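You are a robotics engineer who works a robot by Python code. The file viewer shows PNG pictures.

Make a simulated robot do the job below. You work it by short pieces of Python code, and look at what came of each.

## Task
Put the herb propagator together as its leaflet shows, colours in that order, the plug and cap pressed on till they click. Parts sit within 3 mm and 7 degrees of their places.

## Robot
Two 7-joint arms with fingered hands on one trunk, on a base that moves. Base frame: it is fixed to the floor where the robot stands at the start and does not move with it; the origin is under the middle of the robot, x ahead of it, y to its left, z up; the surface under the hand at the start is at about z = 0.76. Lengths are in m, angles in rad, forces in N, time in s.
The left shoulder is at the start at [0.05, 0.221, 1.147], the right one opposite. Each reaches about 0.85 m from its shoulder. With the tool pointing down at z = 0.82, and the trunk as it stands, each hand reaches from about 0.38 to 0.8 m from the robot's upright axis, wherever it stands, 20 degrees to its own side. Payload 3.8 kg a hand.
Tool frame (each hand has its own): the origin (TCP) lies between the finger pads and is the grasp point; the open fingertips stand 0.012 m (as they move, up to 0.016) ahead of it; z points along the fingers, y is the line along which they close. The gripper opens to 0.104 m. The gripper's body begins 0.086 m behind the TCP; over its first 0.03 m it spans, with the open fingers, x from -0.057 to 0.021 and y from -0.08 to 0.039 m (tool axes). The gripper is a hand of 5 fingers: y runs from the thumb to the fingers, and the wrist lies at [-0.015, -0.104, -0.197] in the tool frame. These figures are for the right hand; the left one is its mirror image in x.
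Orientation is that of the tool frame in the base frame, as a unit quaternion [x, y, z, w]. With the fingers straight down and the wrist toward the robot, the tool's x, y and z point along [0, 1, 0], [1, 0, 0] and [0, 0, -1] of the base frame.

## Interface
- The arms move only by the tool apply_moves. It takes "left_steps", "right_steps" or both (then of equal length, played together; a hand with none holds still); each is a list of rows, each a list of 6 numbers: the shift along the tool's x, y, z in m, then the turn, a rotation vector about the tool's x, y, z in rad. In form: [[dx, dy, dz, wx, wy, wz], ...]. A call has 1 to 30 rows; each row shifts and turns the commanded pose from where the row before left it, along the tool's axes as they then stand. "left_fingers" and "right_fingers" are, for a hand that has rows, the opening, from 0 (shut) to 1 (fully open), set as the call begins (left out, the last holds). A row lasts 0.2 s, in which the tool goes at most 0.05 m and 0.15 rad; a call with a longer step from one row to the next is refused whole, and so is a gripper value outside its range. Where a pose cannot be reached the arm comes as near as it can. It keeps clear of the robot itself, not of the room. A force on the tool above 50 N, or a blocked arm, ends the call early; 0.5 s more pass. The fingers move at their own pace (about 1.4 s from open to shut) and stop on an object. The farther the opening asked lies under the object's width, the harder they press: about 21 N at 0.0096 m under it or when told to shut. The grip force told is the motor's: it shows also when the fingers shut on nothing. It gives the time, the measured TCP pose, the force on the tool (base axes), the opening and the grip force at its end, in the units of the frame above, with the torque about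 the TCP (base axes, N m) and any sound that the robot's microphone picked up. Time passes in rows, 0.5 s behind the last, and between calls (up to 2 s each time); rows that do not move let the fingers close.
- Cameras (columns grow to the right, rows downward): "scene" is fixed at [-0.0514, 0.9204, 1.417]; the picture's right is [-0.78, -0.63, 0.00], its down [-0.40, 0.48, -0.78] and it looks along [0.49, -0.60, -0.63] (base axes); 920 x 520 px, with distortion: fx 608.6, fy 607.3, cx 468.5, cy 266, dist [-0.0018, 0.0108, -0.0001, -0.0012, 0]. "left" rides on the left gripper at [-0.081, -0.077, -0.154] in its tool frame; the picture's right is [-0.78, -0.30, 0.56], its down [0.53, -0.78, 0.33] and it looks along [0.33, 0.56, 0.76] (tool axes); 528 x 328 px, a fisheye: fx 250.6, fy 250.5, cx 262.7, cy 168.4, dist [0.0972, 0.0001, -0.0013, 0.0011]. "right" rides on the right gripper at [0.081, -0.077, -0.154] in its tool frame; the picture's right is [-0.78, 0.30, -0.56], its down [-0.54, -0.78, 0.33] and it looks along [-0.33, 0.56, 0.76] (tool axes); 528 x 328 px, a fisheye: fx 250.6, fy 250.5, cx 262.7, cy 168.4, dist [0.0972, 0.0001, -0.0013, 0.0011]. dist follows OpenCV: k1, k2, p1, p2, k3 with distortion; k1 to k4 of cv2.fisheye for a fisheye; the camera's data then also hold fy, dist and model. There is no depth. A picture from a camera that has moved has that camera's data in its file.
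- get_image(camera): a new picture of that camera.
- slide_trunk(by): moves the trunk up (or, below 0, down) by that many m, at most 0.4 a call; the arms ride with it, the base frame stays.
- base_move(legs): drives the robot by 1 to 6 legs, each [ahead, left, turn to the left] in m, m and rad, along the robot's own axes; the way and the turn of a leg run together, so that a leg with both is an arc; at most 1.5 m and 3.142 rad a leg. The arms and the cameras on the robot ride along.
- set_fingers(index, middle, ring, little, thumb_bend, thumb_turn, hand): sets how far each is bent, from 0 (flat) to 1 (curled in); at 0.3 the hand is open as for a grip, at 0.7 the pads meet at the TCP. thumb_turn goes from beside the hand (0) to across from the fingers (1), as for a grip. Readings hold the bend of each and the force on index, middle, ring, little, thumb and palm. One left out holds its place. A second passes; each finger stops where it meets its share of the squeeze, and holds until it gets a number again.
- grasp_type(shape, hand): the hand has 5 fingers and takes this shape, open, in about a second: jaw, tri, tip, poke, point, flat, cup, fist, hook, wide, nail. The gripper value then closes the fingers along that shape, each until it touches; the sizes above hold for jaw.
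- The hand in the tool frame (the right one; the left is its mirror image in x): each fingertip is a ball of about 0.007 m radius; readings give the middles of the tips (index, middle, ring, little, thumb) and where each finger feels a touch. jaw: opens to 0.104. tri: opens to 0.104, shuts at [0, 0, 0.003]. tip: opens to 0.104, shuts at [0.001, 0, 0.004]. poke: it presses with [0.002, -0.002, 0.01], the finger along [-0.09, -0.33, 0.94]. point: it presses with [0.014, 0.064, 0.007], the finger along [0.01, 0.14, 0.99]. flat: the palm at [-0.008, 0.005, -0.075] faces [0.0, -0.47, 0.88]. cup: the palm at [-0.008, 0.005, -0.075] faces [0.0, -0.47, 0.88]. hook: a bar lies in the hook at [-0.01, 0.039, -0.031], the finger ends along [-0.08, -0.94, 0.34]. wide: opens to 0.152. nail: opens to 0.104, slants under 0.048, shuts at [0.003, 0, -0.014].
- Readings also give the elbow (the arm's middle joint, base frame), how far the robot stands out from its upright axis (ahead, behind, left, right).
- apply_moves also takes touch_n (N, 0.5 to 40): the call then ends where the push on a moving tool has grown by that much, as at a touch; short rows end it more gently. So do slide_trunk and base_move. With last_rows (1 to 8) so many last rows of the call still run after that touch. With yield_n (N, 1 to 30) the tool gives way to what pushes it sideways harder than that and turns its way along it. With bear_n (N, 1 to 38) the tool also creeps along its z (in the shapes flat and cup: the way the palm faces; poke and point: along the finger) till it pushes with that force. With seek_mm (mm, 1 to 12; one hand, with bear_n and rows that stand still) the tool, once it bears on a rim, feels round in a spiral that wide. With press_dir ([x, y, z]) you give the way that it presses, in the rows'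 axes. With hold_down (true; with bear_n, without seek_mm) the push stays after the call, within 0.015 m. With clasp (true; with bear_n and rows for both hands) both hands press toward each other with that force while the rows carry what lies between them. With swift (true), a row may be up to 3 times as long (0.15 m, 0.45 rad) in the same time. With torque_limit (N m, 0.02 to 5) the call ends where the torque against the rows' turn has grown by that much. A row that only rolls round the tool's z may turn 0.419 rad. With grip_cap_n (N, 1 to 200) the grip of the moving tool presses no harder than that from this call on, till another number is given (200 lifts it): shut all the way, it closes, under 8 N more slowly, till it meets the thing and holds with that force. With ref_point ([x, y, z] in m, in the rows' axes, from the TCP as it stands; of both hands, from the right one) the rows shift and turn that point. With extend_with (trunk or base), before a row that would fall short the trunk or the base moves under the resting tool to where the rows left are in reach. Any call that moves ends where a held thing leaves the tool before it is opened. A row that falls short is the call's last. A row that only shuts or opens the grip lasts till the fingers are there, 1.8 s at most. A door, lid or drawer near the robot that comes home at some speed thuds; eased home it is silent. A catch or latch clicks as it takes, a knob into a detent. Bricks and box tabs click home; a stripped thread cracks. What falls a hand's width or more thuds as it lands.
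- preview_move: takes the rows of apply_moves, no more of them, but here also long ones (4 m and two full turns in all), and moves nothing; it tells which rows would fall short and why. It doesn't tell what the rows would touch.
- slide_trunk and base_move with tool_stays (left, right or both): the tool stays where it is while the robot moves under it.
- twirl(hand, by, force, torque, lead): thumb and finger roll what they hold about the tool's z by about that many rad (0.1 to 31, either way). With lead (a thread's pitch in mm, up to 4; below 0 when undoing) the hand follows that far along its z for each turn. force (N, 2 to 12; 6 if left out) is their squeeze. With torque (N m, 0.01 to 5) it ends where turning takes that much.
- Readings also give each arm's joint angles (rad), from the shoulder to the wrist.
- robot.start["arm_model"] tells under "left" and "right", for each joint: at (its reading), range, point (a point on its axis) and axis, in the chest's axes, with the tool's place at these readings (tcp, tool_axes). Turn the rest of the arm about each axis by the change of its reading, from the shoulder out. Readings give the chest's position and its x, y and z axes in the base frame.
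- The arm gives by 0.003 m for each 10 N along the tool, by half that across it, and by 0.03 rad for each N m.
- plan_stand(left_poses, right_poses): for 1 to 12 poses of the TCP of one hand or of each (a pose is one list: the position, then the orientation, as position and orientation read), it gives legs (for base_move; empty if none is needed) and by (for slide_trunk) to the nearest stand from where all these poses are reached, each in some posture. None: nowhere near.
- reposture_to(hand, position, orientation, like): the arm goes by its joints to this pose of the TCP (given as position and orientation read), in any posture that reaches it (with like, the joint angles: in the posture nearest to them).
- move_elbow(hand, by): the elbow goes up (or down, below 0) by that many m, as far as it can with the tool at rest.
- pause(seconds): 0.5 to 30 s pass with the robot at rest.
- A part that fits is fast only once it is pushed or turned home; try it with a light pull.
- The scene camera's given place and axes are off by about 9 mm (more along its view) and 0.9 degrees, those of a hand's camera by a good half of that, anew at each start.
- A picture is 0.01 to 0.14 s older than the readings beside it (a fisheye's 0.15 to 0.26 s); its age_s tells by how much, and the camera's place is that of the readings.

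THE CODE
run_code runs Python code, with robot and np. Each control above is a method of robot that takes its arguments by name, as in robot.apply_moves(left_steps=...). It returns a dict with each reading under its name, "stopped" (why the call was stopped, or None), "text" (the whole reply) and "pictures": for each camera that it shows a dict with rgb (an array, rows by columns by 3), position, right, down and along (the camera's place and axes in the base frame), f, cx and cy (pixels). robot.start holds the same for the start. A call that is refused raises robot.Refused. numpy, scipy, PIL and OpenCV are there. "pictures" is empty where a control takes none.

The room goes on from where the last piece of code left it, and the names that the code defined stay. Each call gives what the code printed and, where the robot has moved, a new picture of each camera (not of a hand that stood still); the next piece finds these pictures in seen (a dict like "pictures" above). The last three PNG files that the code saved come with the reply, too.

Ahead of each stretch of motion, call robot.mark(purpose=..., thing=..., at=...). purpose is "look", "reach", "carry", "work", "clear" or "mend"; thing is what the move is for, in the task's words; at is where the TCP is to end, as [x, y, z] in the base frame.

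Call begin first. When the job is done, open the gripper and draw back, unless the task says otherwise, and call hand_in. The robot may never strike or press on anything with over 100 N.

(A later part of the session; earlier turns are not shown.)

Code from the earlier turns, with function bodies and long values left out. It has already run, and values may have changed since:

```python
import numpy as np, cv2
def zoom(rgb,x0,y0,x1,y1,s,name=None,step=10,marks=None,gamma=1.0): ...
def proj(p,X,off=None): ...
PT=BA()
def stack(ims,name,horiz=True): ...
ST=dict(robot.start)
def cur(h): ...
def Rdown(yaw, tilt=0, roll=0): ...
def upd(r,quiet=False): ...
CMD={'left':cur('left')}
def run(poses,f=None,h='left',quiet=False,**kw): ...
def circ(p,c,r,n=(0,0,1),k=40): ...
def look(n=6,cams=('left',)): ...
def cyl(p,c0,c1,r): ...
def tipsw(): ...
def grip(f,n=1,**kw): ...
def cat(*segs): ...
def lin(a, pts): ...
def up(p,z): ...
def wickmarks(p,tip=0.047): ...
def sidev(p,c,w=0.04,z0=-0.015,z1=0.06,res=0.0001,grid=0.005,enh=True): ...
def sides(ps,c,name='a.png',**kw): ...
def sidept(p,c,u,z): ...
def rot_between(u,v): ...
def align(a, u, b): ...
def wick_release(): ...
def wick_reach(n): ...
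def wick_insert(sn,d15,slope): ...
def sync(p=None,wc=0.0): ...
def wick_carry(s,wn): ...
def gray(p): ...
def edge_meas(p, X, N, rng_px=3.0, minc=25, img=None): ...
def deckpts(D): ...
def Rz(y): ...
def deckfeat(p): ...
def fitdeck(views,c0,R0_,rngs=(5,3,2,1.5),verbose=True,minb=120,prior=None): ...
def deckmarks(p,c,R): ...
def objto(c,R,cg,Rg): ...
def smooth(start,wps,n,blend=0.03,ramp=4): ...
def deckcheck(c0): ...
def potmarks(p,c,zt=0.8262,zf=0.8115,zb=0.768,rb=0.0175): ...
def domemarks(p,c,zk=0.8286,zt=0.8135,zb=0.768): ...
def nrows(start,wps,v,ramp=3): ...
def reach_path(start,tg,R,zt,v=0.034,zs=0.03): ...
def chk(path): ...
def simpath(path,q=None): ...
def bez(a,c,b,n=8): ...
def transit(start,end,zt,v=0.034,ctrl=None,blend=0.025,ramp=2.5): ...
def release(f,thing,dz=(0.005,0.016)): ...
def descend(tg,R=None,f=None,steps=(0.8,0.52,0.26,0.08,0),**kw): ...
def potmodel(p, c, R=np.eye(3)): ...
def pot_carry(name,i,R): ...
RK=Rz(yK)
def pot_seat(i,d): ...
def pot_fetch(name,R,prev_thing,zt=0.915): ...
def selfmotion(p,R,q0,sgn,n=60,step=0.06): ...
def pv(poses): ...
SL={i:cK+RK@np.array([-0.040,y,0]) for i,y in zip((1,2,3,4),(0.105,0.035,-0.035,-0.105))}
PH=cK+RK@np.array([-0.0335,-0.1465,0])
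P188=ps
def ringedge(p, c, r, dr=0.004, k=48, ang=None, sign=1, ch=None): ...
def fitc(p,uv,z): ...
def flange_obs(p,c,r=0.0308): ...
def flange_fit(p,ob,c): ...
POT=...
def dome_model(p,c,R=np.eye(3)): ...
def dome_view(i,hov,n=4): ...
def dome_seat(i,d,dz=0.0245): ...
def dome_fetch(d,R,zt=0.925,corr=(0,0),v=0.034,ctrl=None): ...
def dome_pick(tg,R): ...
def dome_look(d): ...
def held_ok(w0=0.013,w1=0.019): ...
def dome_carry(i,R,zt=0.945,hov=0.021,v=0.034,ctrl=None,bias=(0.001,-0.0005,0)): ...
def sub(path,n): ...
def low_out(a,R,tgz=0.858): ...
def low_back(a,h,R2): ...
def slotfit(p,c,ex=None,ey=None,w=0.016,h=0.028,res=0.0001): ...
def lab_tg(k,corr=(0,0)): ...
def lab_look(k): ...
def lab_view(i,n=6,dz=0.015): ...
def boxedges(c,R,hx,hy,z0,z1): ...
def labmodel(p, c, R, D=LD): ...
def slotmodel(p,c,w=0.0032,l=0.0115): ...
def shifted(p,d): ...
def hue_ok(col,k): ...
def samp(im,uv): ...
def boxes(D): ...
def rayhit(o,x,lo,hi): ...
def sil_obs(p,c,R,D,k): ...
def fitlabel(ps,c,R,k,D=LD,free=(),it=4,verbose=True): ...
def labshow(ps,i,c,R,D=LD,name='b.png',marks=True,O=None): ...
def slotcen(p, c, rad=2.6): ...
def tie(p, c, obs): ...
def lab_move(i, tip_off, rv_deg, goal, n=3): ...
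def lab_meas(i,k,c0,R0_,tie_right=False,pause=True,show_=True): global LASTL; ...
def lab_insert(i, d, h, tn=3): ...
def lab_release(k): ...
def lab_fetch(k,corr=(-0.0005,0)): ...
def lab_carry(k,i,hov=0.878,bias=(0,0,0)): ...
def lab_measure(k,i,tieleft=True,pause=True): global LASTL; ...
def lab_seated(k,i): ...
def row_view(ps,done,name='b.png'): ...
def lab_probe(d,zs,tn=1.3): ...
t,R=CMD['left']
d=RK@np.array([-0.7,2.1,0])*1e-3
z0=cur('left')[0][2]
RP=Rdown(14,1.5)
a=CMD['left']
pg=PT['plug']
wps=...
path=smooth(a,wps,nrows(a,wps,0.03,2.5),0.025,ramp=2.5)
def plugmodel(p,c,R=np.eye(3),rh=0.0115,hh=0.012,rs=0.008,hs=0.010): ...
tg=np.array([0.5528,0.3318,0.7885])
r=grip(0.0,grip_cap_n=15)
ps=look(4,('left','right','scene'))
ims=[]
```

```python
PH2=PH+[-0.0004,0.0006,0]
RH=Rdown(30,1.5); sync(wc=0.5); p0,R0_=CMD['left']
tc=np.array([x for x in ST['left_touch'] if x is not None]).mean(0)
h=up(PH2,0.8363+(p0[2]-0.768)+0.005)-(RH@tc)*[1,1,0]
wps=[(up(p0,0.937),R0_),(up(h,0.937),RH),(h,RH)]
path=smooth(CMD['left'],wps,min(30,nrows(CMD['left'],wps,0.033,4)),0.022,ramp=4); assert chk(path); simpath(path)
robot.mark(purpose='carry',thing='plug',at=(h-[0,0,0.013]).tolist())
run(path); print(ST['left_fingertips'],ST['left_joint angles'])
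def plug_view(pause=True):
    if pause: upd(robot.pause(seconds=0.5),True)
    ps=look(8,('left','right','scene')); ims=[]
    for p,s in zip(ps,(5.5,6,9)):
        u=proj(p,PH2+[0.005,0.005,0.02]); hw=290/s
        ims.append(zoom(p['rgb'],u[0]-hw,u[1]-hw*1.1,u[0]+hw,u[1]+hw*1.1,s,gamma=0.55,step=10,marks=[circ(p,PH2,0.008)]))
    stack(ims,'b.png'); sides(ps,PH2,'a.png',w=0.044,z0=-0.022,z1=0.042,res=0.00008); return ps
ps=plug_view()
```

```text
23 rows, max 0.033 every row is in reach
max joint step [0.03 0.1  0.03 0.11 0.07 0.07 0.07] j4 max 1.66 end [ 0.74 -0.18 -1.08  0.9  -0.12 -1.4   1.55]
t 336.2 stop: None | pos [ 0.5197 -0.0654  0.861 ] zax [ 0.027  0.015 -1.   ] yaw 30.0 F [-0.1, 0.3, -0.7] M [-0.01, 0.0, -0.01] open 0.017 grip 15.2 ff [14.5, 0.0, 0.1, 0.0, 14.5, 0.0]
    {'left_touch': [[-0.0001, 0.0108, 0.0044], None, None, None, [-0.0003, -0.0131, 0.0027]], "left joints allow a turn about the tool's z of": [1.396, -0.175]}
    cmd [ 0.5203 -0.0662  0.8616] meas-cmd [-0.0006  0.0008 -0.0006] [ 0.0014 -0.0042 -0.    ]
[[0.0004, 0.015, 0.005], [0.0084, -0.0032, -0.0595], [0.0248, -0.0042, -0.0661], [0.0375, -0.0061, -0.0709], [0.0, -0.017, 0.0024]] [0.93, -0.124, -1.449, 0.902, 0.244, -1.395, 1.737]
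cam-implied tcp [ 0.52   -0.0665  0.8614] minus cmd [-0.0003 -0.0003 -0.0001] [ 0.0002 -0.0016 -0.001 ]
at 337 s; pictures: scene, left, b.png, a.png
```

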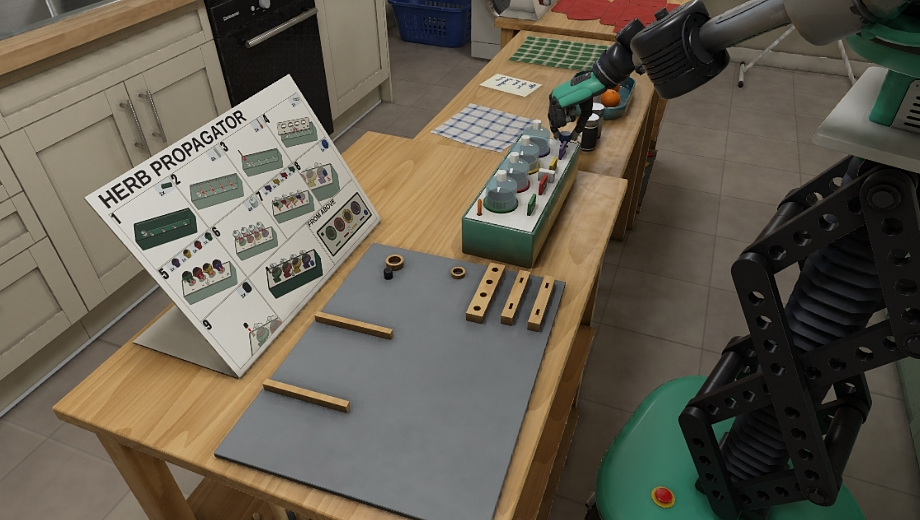

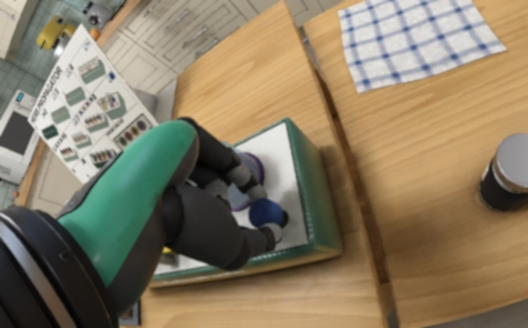

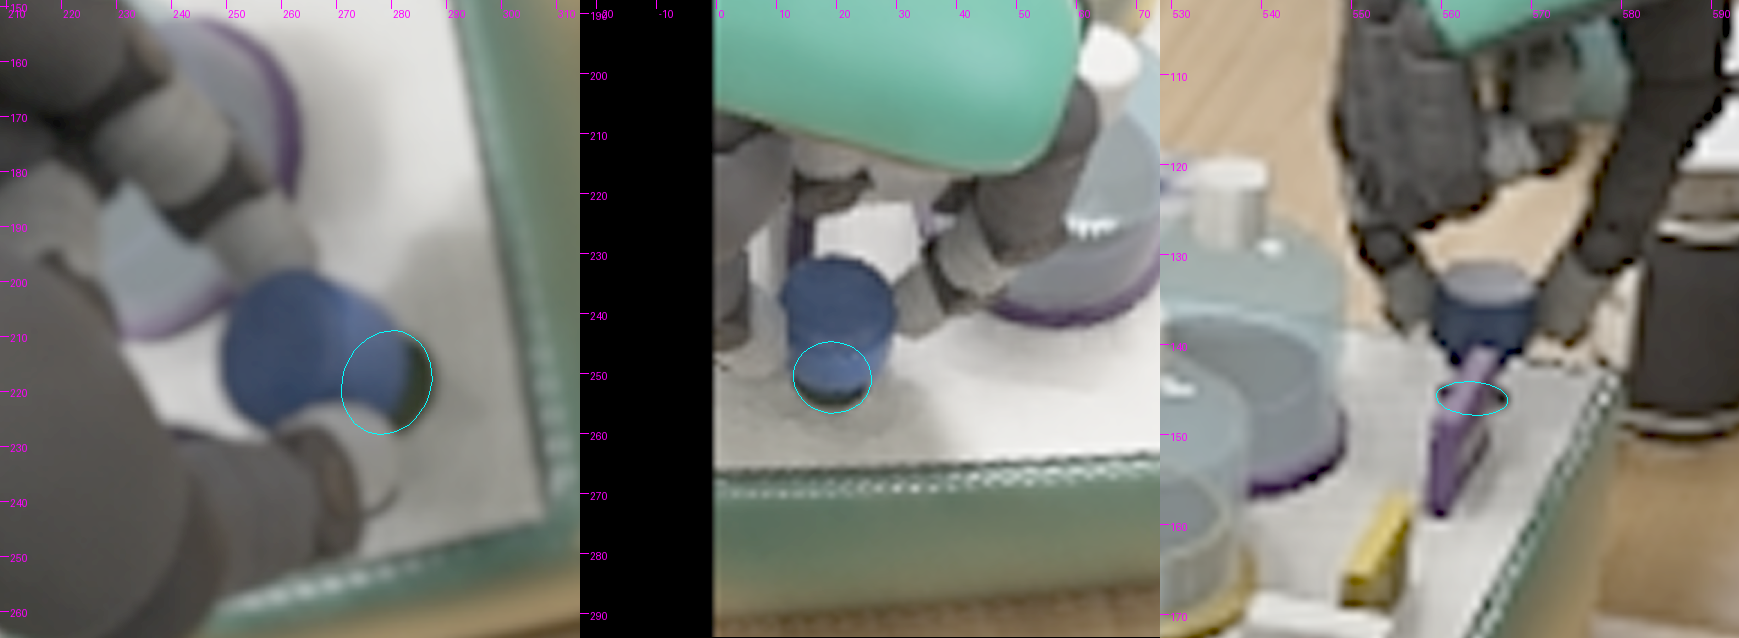

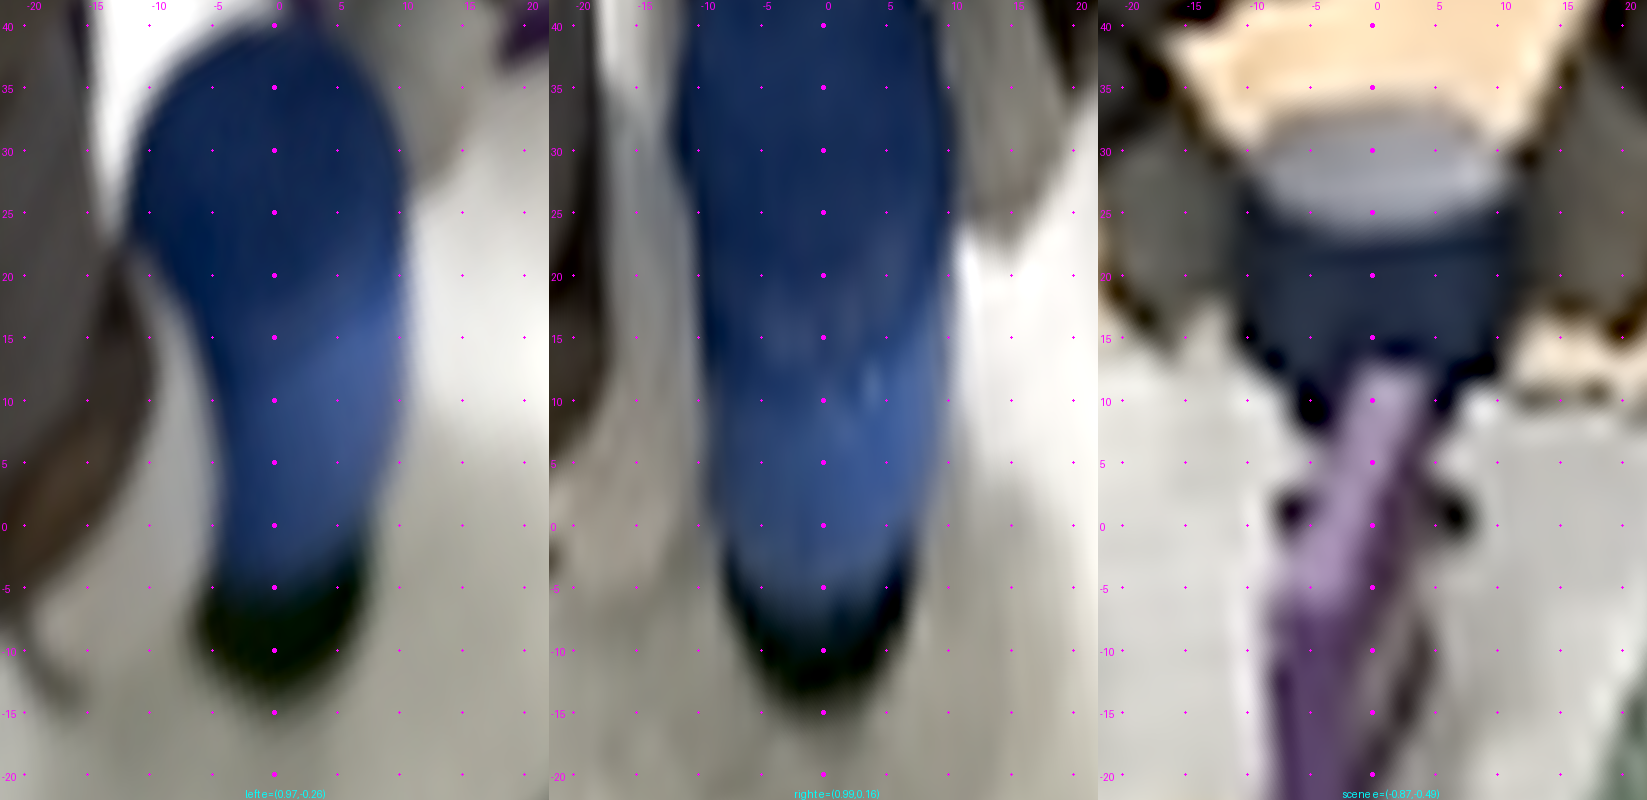

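```python
t1=CMD['left'][0]+[0.0005,-0.0013,-0.001]; z0=cur('left')[0][2]
r=run(lin(CMD['left'],[t1]+[t1-[0,0,x*1e-3] for x in (2.5,5,7,9,10.5,12,13.5,15)]),touch_n=4)
print('sank %.1f'%((z0-cur('left')[0][2])*1e3)); print(r['text'][-600:])
ps=plug_view(False)
```

```text
t 338.8 stop: stopped in row 8 (left hand): the force on the tool changed by as much as was asked; the commanded pose now lies on the row's line, as far along as the tool got | pos [ 0.5205 -0.0674  0.852 ] zax [ 0.027  0.014 -1.   ] yaw 29.8 F [-0.5, 0.2, 1.6] M [0.0, 0.03, 0.02] open 0.0169 grip 15.2 ff [14.6, 0.1, 0.0, 0.0, 14.9, 0.0]
    {'left_touch': [[0.0, 0.0106, 0.0035], None, None, None, [-0.0001, -0.0128, 0.003]], "left joints allow a turn about the tool's z of": [1.396, -0.175], 'stopped in row 8 (left hand)': "the force on the tool changed by as much as was asked; the commanded pose now lies on the row's line, as far along as the tool got"}
    cmd [ 0.5205 -0.0674  0.852 ] meas-cmd [0. 0. 0.] [0. 0. 0.]
sank 9.4
0589, 0.002]]
right_joint angles: [1.363, 0.264, -1.164, 0.236, -0.787, 1.22, 1.527]
right_elbow: [0.3004, -0.2737, 1.2693]
left joints allow a turn about the tool's z of: [1.396, -0.175]
trunk travel left (down, up): [-0.392, 0.064]
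robot x, y, heading: [0.0016, 0.0033, -0.004]
stands out: [0.738, 0.338, 0.291, 0.372]
chest position: [-0.0265, -0.001, 1.3213]
chest axes: [[0.9999, 0.0, -0.0121], [0.0, 1.0, 0.0], [0.0121, 0.0, 0.9999]]
stopped in row 8 (left hand): the force on the tool changed by as much as was asked; the commanded pose now lies on the row's line, as far along as the tool got
cam-implied tcp [ 0.5208 -0.0686  0.8527] minus cmd [ 0.0003 -0.0012  0.0007] [0.     0.0025 0.0011]
at 339 s; pictures: scene, left, b.png, a.png
```

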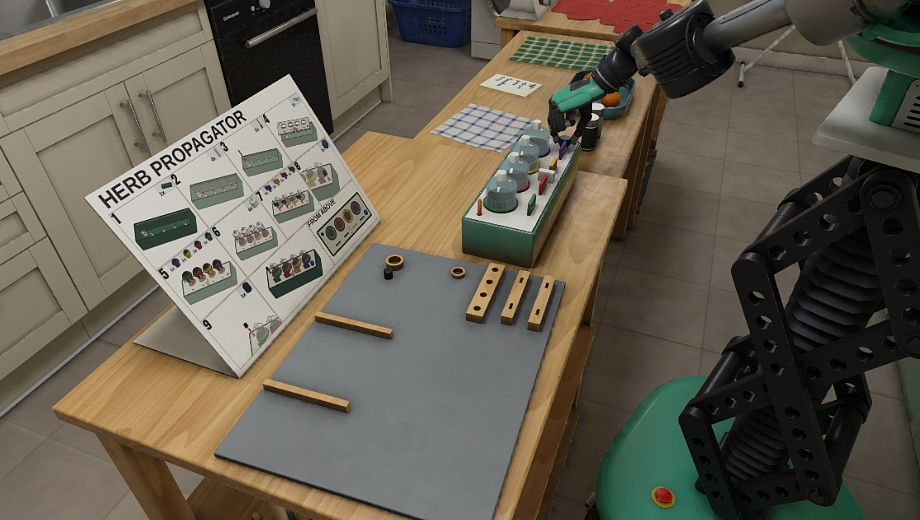

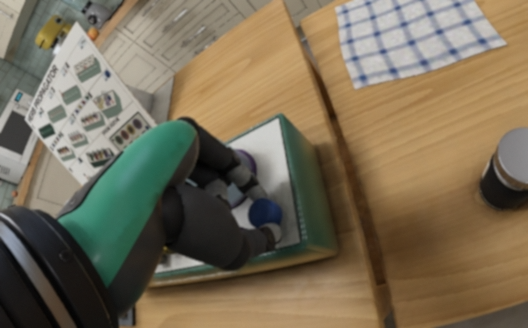

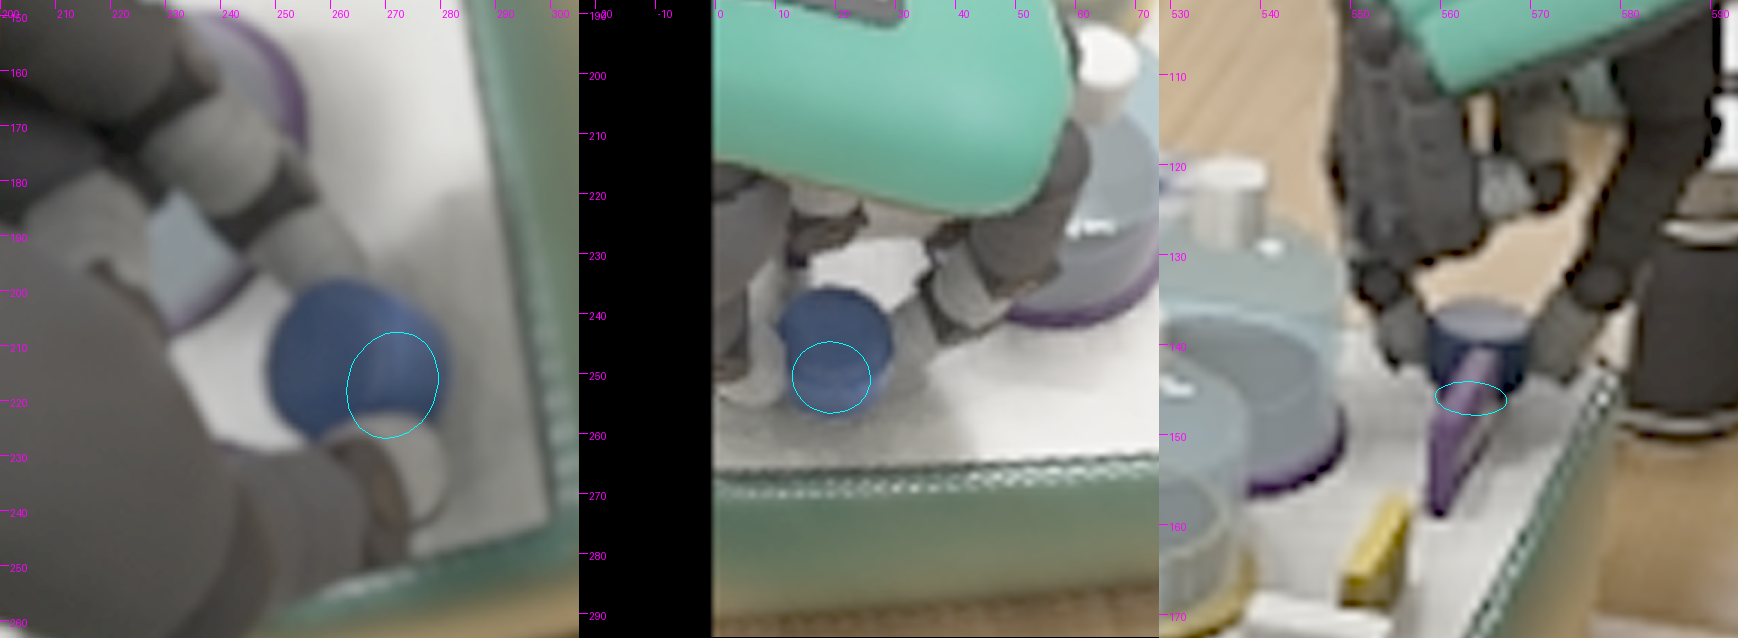

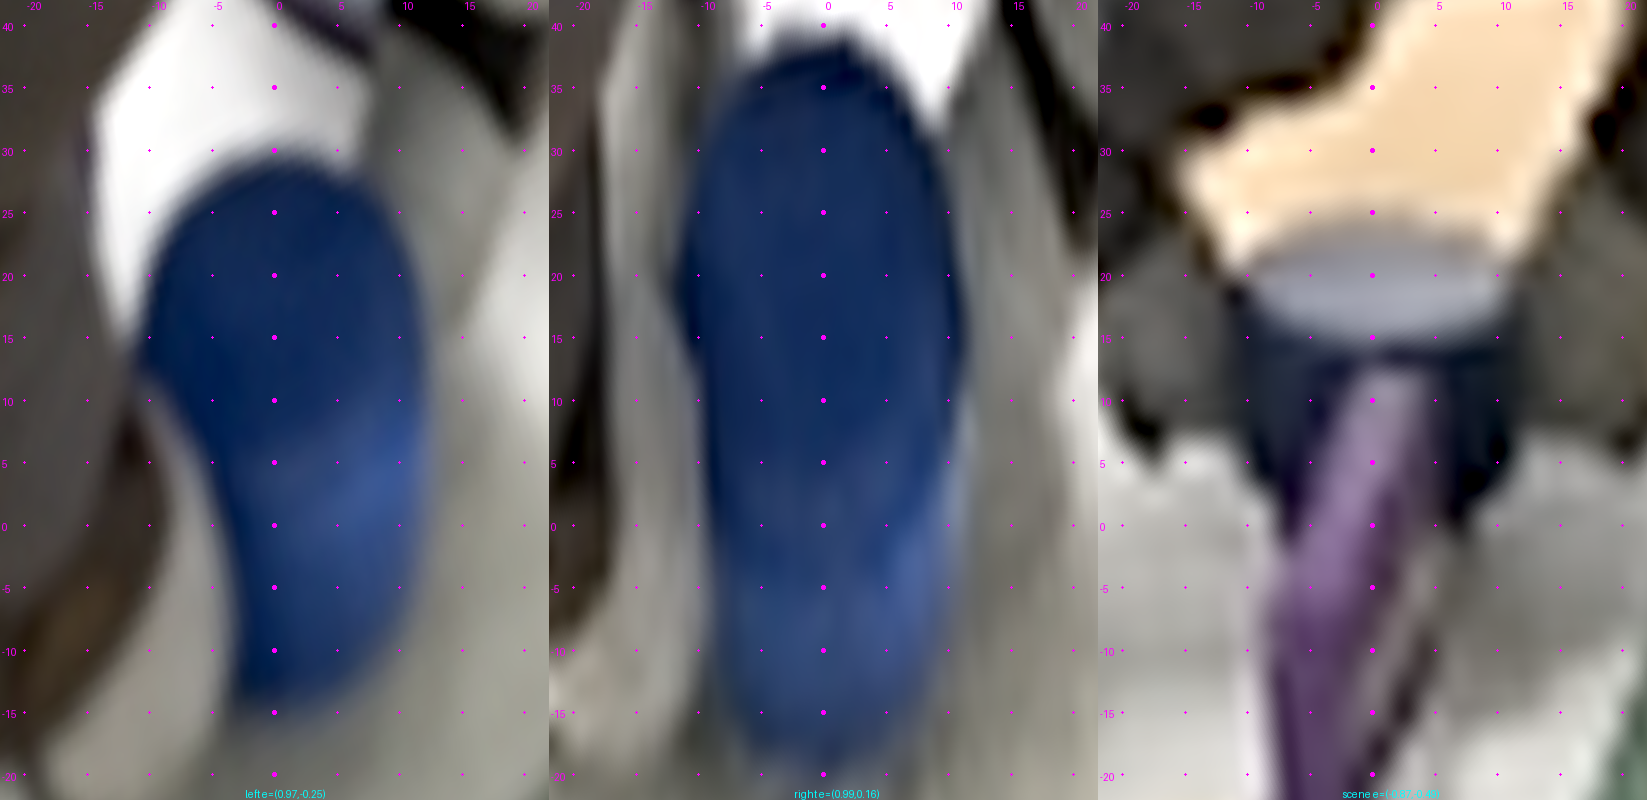

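```python
sync(wc=0.3); t=CMD['left'][0]; z0=cur('left')[0][2]
robot.mark(purpose='work',thing='plug',at=(t-[0,0,0.006]).tolist())
r=run(lin(CMD['left'],[t-[0,0,x*1e-3] for x in np.arange(1.5,16.6,1.5)]),touch_n=20)
print('sank %.1f'%((z0-cur('left')[0][2])*1e3)); print([l for l in r['text'].split('\n') if not l.startswith(('left_','right_'))]); print(ST['left_fingertips'])
ps=plug_view(False)
```

```text
t 341.5 stop: stopped in row 11 (left hand): the force on the tool changed by as much as was asked; the commanded pose now lies on the row's line, as far along as the tool got | pos [ 0.5203 -0.0683  0.8489] zax [ 0.027  0.01  -1.   ] yaw 29.8 F [0.5, -0.6, 2.6] M [0.0, 0.03, -0.01] open 0.0169 grip 15.1 ff [15.1, 0.0, 0.1, 0.0, 15.8, 0.0]
    {'left_touch': [[-0.0001, 0.011, 0.0041], None, None, None, [-0.0005, -0.013, 0.0045]], "left joints allow a turn about the tool's z of": [1.396, -0.175], 'heard': 'snap', 'stopped in row 11 (left hand)': "the force on the tool changed by as much as was asked; the commanded pose now lies on the row's line, as far along as the tool got"}
    cmd [ 0.5203 -0.0683  0.8489] meas-cmd [0. 0. 0.] [0. 0. 0.]
sank 3.1
['t: 341.5', "left joints allow a turn about the tool's z of: [1.396, -0.175]", 'trunk travel left (down, up): [-0.392, 0.064]', 'robot x, y, heading: [0.0017, 0.0033, -0.004]', 'stands out: [0.738, 0.338, 0.291, 0.371]', 'chest position: [-0.0266, -0.001, 1.321]', 'chest axes: [[0.9999, -0.0001, -0.0121], [0.0001, 1.0, 0.0], [0.0121, 0.0, 0.9999]]', 'heard: snap', "stopped in row 11 (left hand): the force on the tool changed by as much as was asked; the commanded pose now lies on the row's line, as far along as the tool got"]
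[[0.0004, 0.015, 0.005], [0.0084, -0.0032, -0.0595], [0.0248, -0.0042, -0.0661], [0.0375, -0.0061, -0.0709], [0.0, -0.017, 0.0024]]
cam-implied tcp [ 0.5213 -0.068   0.8472] minus cmd [ 0.001   0.0003 -0.0017] [-0.0025 -0.0009  0.0008]
at 341 s; pictures: scene, left, b.png, a.png
```

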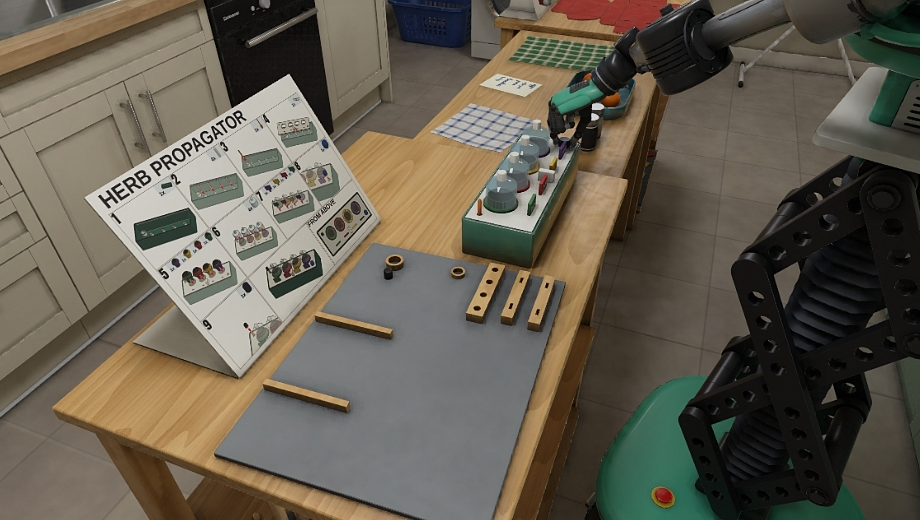

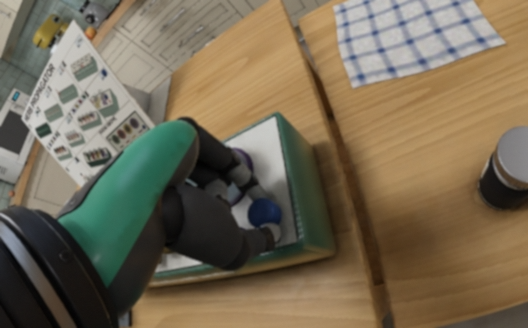

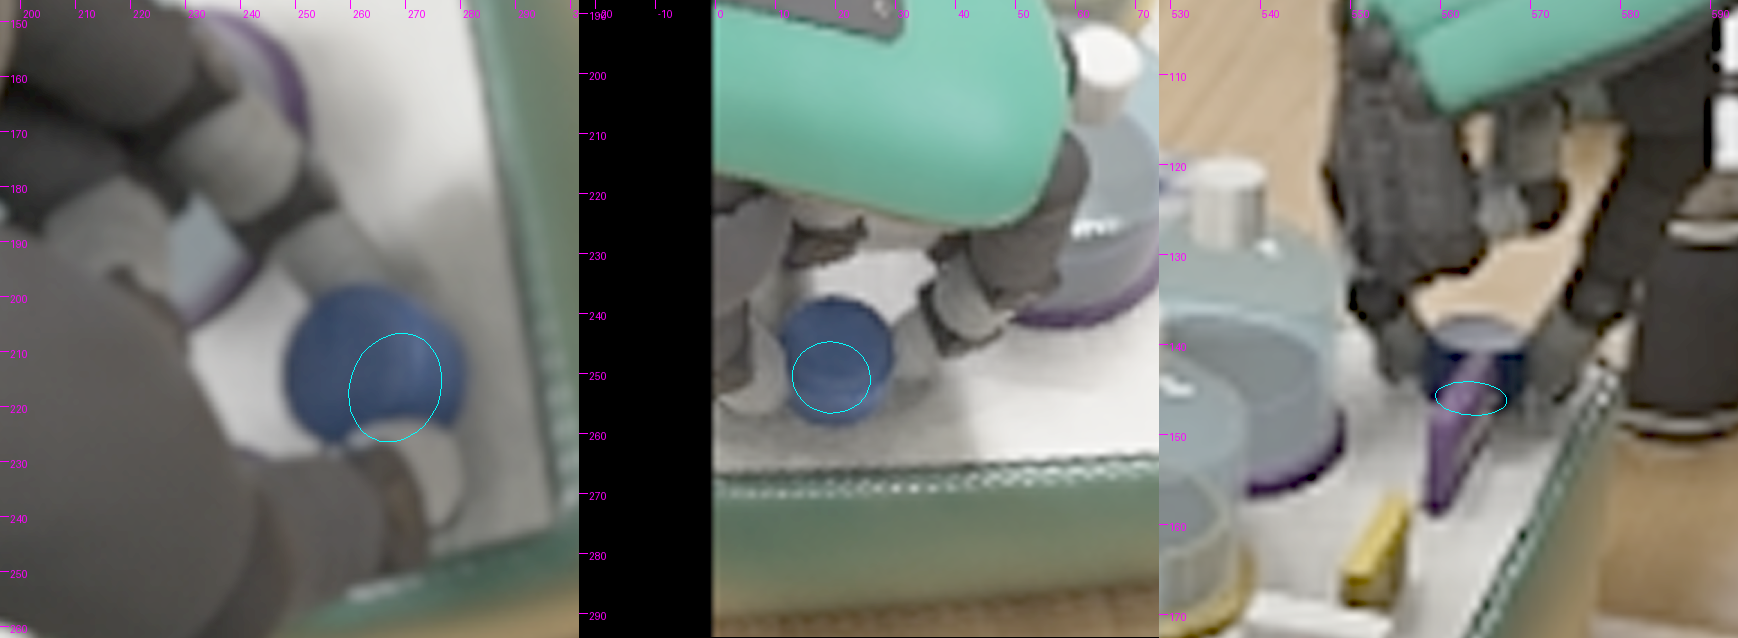

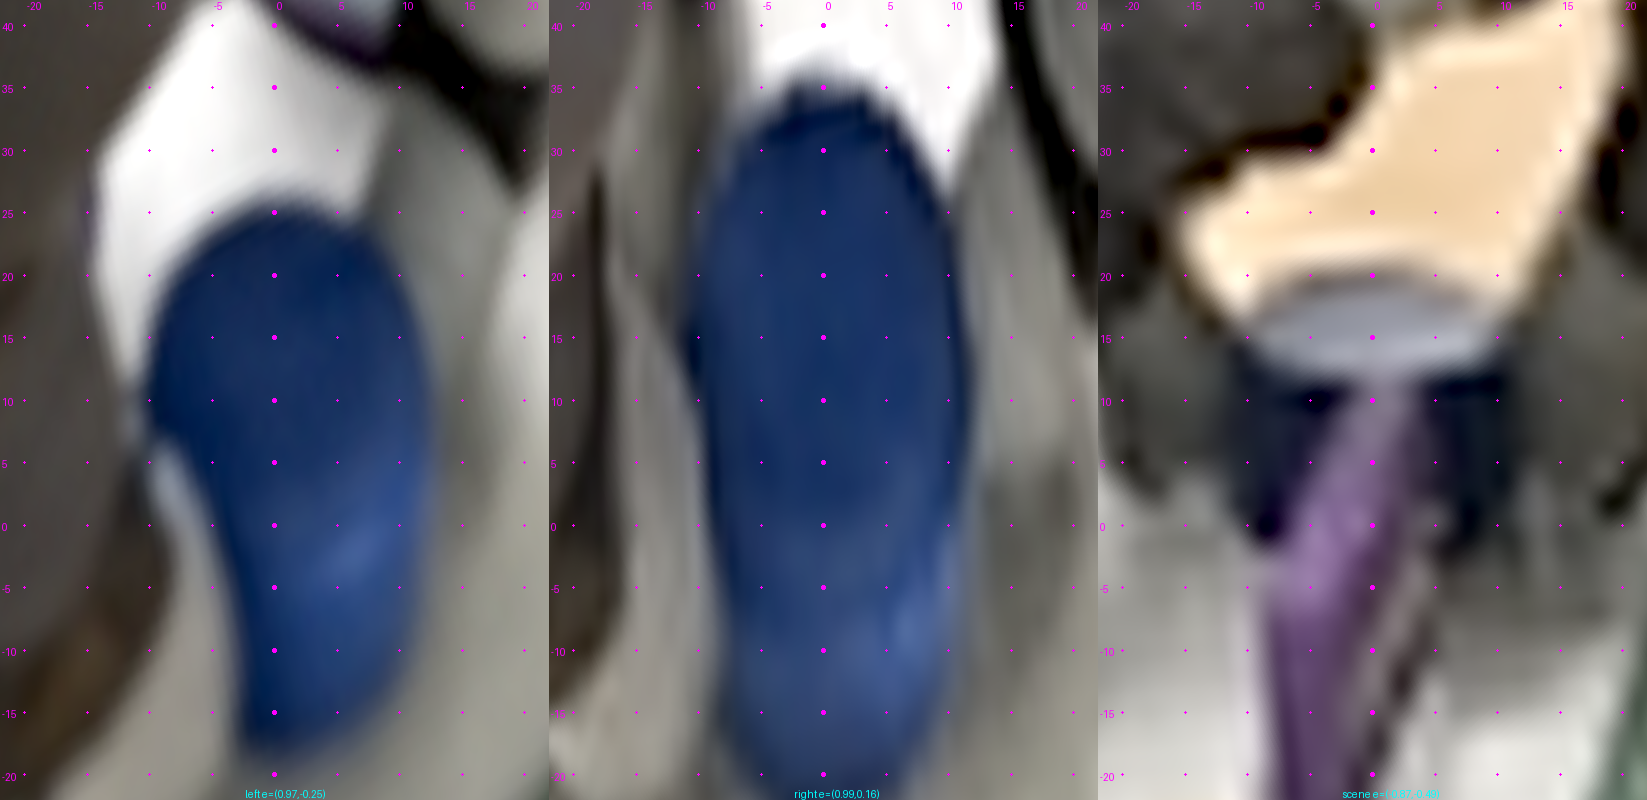

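```python
t=CMD['left'][0].copy(); z0=cur('left')[0][2]
robot.mark(purpose='work',thing='plug',at=(t+[0,0,0.002]).tolist())
r=run(lin(CMD['left'],[t+[0,0,0.001],t+[0,0,0.002],t+[0,0,0.002],t+[0,0,0.002],t+[0,0,0.002]]))
print(ST['left_mean force'],r.get('heard'))
ps=plug_view(False)
```

```text
t 342.5 stop: None | pos [ 0.5205 -0.0674  0.8471] zax [ 0.023  0.016 -1.   ] yaw 29.7 F [1.1, 0.2, -0.6] M [-0.02, -0.03, -0.06] open 0.016 grip 14.8 ff [13.8, 0.0, 0.1, 0.0, 12.6, 0.0]
    {'left_mean force': [1.68, -0.34, -0.86], 'left_touch': [[-0.0002, 0.011, 0.0042], None, None, None, [0.0002, -0.0125, 0.0031]], "left joints allow a turn about the tool's z of": [1.396, -0.175]}
    cmd [ 0.5203 -0.0683  0.8509] meas-cmd [ 0.0002  0.0009 -0.0038] [ 0.0065  0.0032 -0.0016]
[1.68, -0.34, -0.86] None
cam-implied tcp [ 0.5197 -0.0675  0.8482] minus cmd [-0.0006  0.0008 -0.0027] [ 0.0076  0.0057 -0.0004]
at 343 s; pictures: scene, b.png, a.png
```

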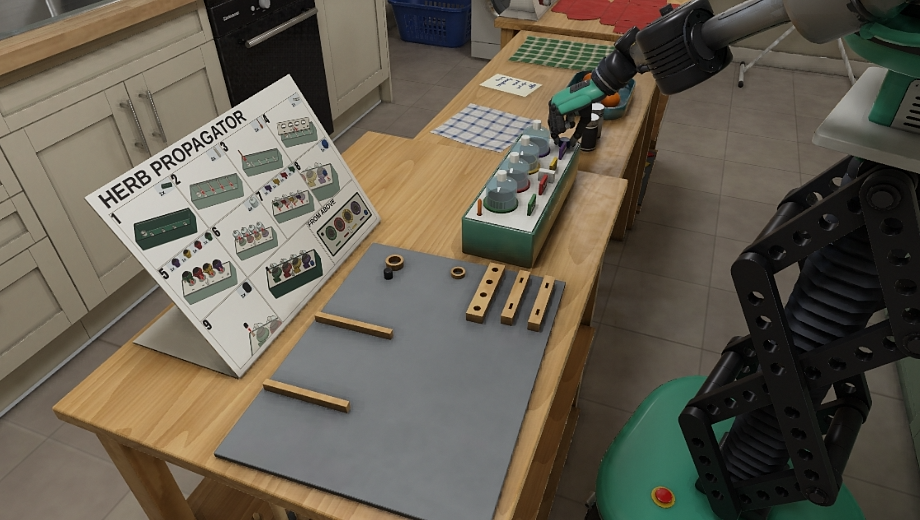

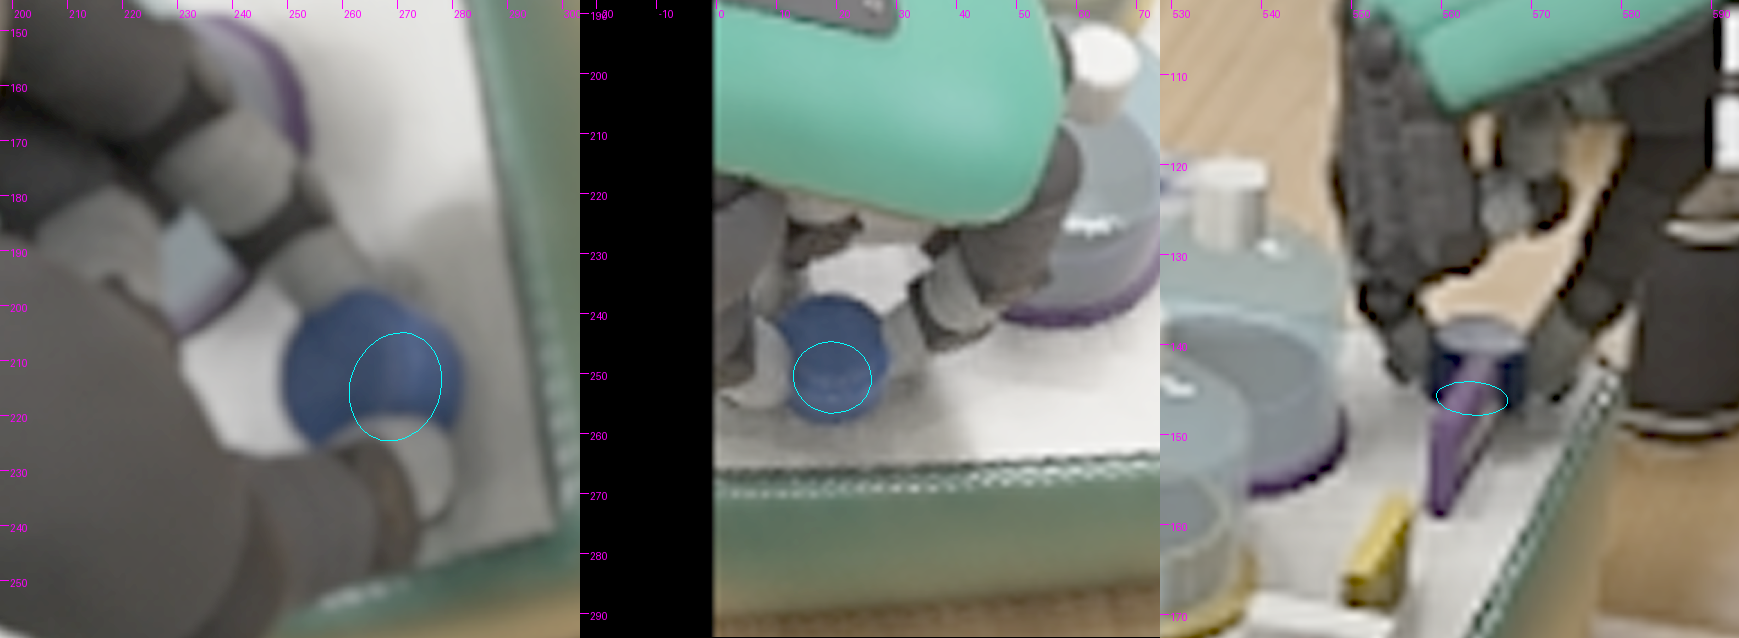

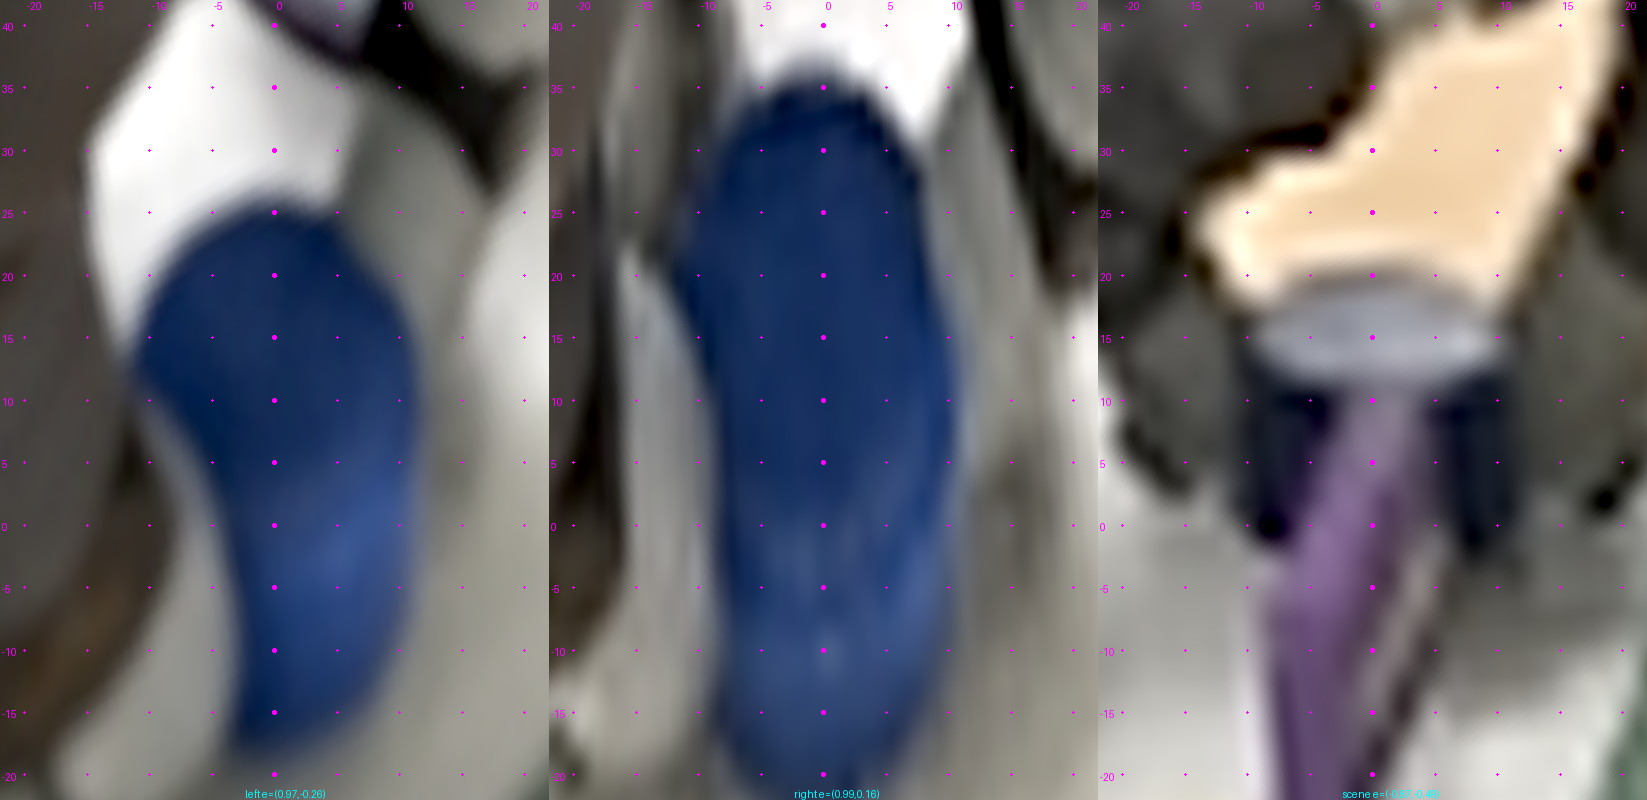

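```python
p0=CMD['left'][0].copy(); R0_=CMD['left'][1]; b=-R0_[:,1]*[1,1,0]
robot.mark(purpose='clear',thing='plug',at=(p0+[0,0,0.022]).tolist())
run(lin(CMD['left'],[p0-[0,0,0.0005],p0+[0,0,0.001],p0+b*0.001+[0,0,0.008],p0+b*0.001+[0,0,0.022]]),f=0.285); sync(wc=0.2)
RC=Rdown(10,2); a=CMD['left']; cp_=PT['cap']
wps=[(up(a[0],0.925),a[1]),(np.array([0.548,0.29,0.922]),Rdown(13,2)),(up(cp_+[0,-0.008,0],0.885),RC),(up(cp_,0.84),RC),(up(cp_,0.810),RC)]
path=smooth(a,wps,nrows(a,wps,0.034,2.5),0.025,ramp=2.5); assert chk(path); simpath(path)
robot.mark(purpose='reach',thing='cap',at=up(cp_,0.7815).tolist())
r=run(path); print(ST['left_joint angles']); sync(wc=0.3)
upd(robot.pause(seconds=0.5),True)
ps=look(8,('left','right','scene')); PCap=ps
ims=[]
for p,s in zip(ps,(11,18,18)):
    u=proj(p,cp_-[0,0,0.007]); hw=290/s
    ims.append(stack([zoom(p['rgb'],u[0]-hw,u[1]-hw,u[0]+hw,u[1]+hw,s,gamma=0.5,step=5,marks=m) for m in (cyl(p,cp_,up(cp_,0.768),0.007),None)],'a.png',False))
stack(ims,'a.png')
ims=[]
for p in ps[1:]:
    u=proj(p,PH2+[0,0,0.01]); s={'right':7,'scene':11}[p['cam']]; hw=350/s
    m=cyl(p,up(PH2,0.8513),up(PH2,0.837),0.0115)+labmodel(p,SL[4],RK)[:12]+dome_model(p,up(POT[4],0.8393))
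    ims.append(zoom(p['rgb'],0,u[1]-hw*1.3,2*hw,u[1]+hw*0.7,s,gamma=0.7,marks=m) if p['cam']=='right' else zoom(p['rgb'],u[0]-hw*1.4,u[1]-hw,u[0]+hw*0.6,u[1]+hw,s,gamma=0.7,marks=m))
_=stack(ims,'b.png')
```

```text
t 344.5 stop: None | pos [ 0.5198 -0.0661  0.8686] zax [ 0.025  0.015 -1.   ] yaw 29.7 F [0.5, -0.3, -1.3] M [0.01, -0.01, 0.01] open 0.0292 grip 0.0 ff [0.1, 0.0, 0.0, 0.0, 0.0, 0.1]
    {"left joints allow a turn about the tool's z of": [1.396, -0.349]}
    cmd [ 0.5194 -0.0688  0.8729] meas-cmd [ 0.0004  0.0027 -0.0043] [ 0.0055  0.0015 -0.0017]
20 rows, max 0.035 every row is in reach
max joint step [0.04 0.12 0.02 0.12 0.07 0.1  0.1 ] j4 max 1.64 end [ 0.88  0.88 -1.46  1.07  0.73 -0.42  0.92]
t 349.0 stop: None | pos [0.5542 0.3999 0.8101] zax [ 0.035  0.01  -0.999] yaw 10.2 F [0.3, 0.0, 1.2] M [0.02, -0.01, 0.03] open 0.0292 grip 0.1 ff [0.0, 0.1, 0.0, 0.0, 0.0, 0.0]
    {"left joints allow a turn about the tool's z of": [0.175, -1.396]}
    cmd [0.5565 0.4006 0.81  ] meas-cmd [-0.0023 -0.0007  0.0001] [ 0.004  -0.0003  0.004 ]
[0.902, 0.89, -1.497, 1.089, 0.7, -0.422, 0.972]
cam-implied tcp [0.5545 0.3996 0.8093] minus cmd [-0.0005 -0.0004 -0.0005] [ 0.0011 -0.      0.0024]
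at 350 s; pictures: scene, left, a.png, b.png
```

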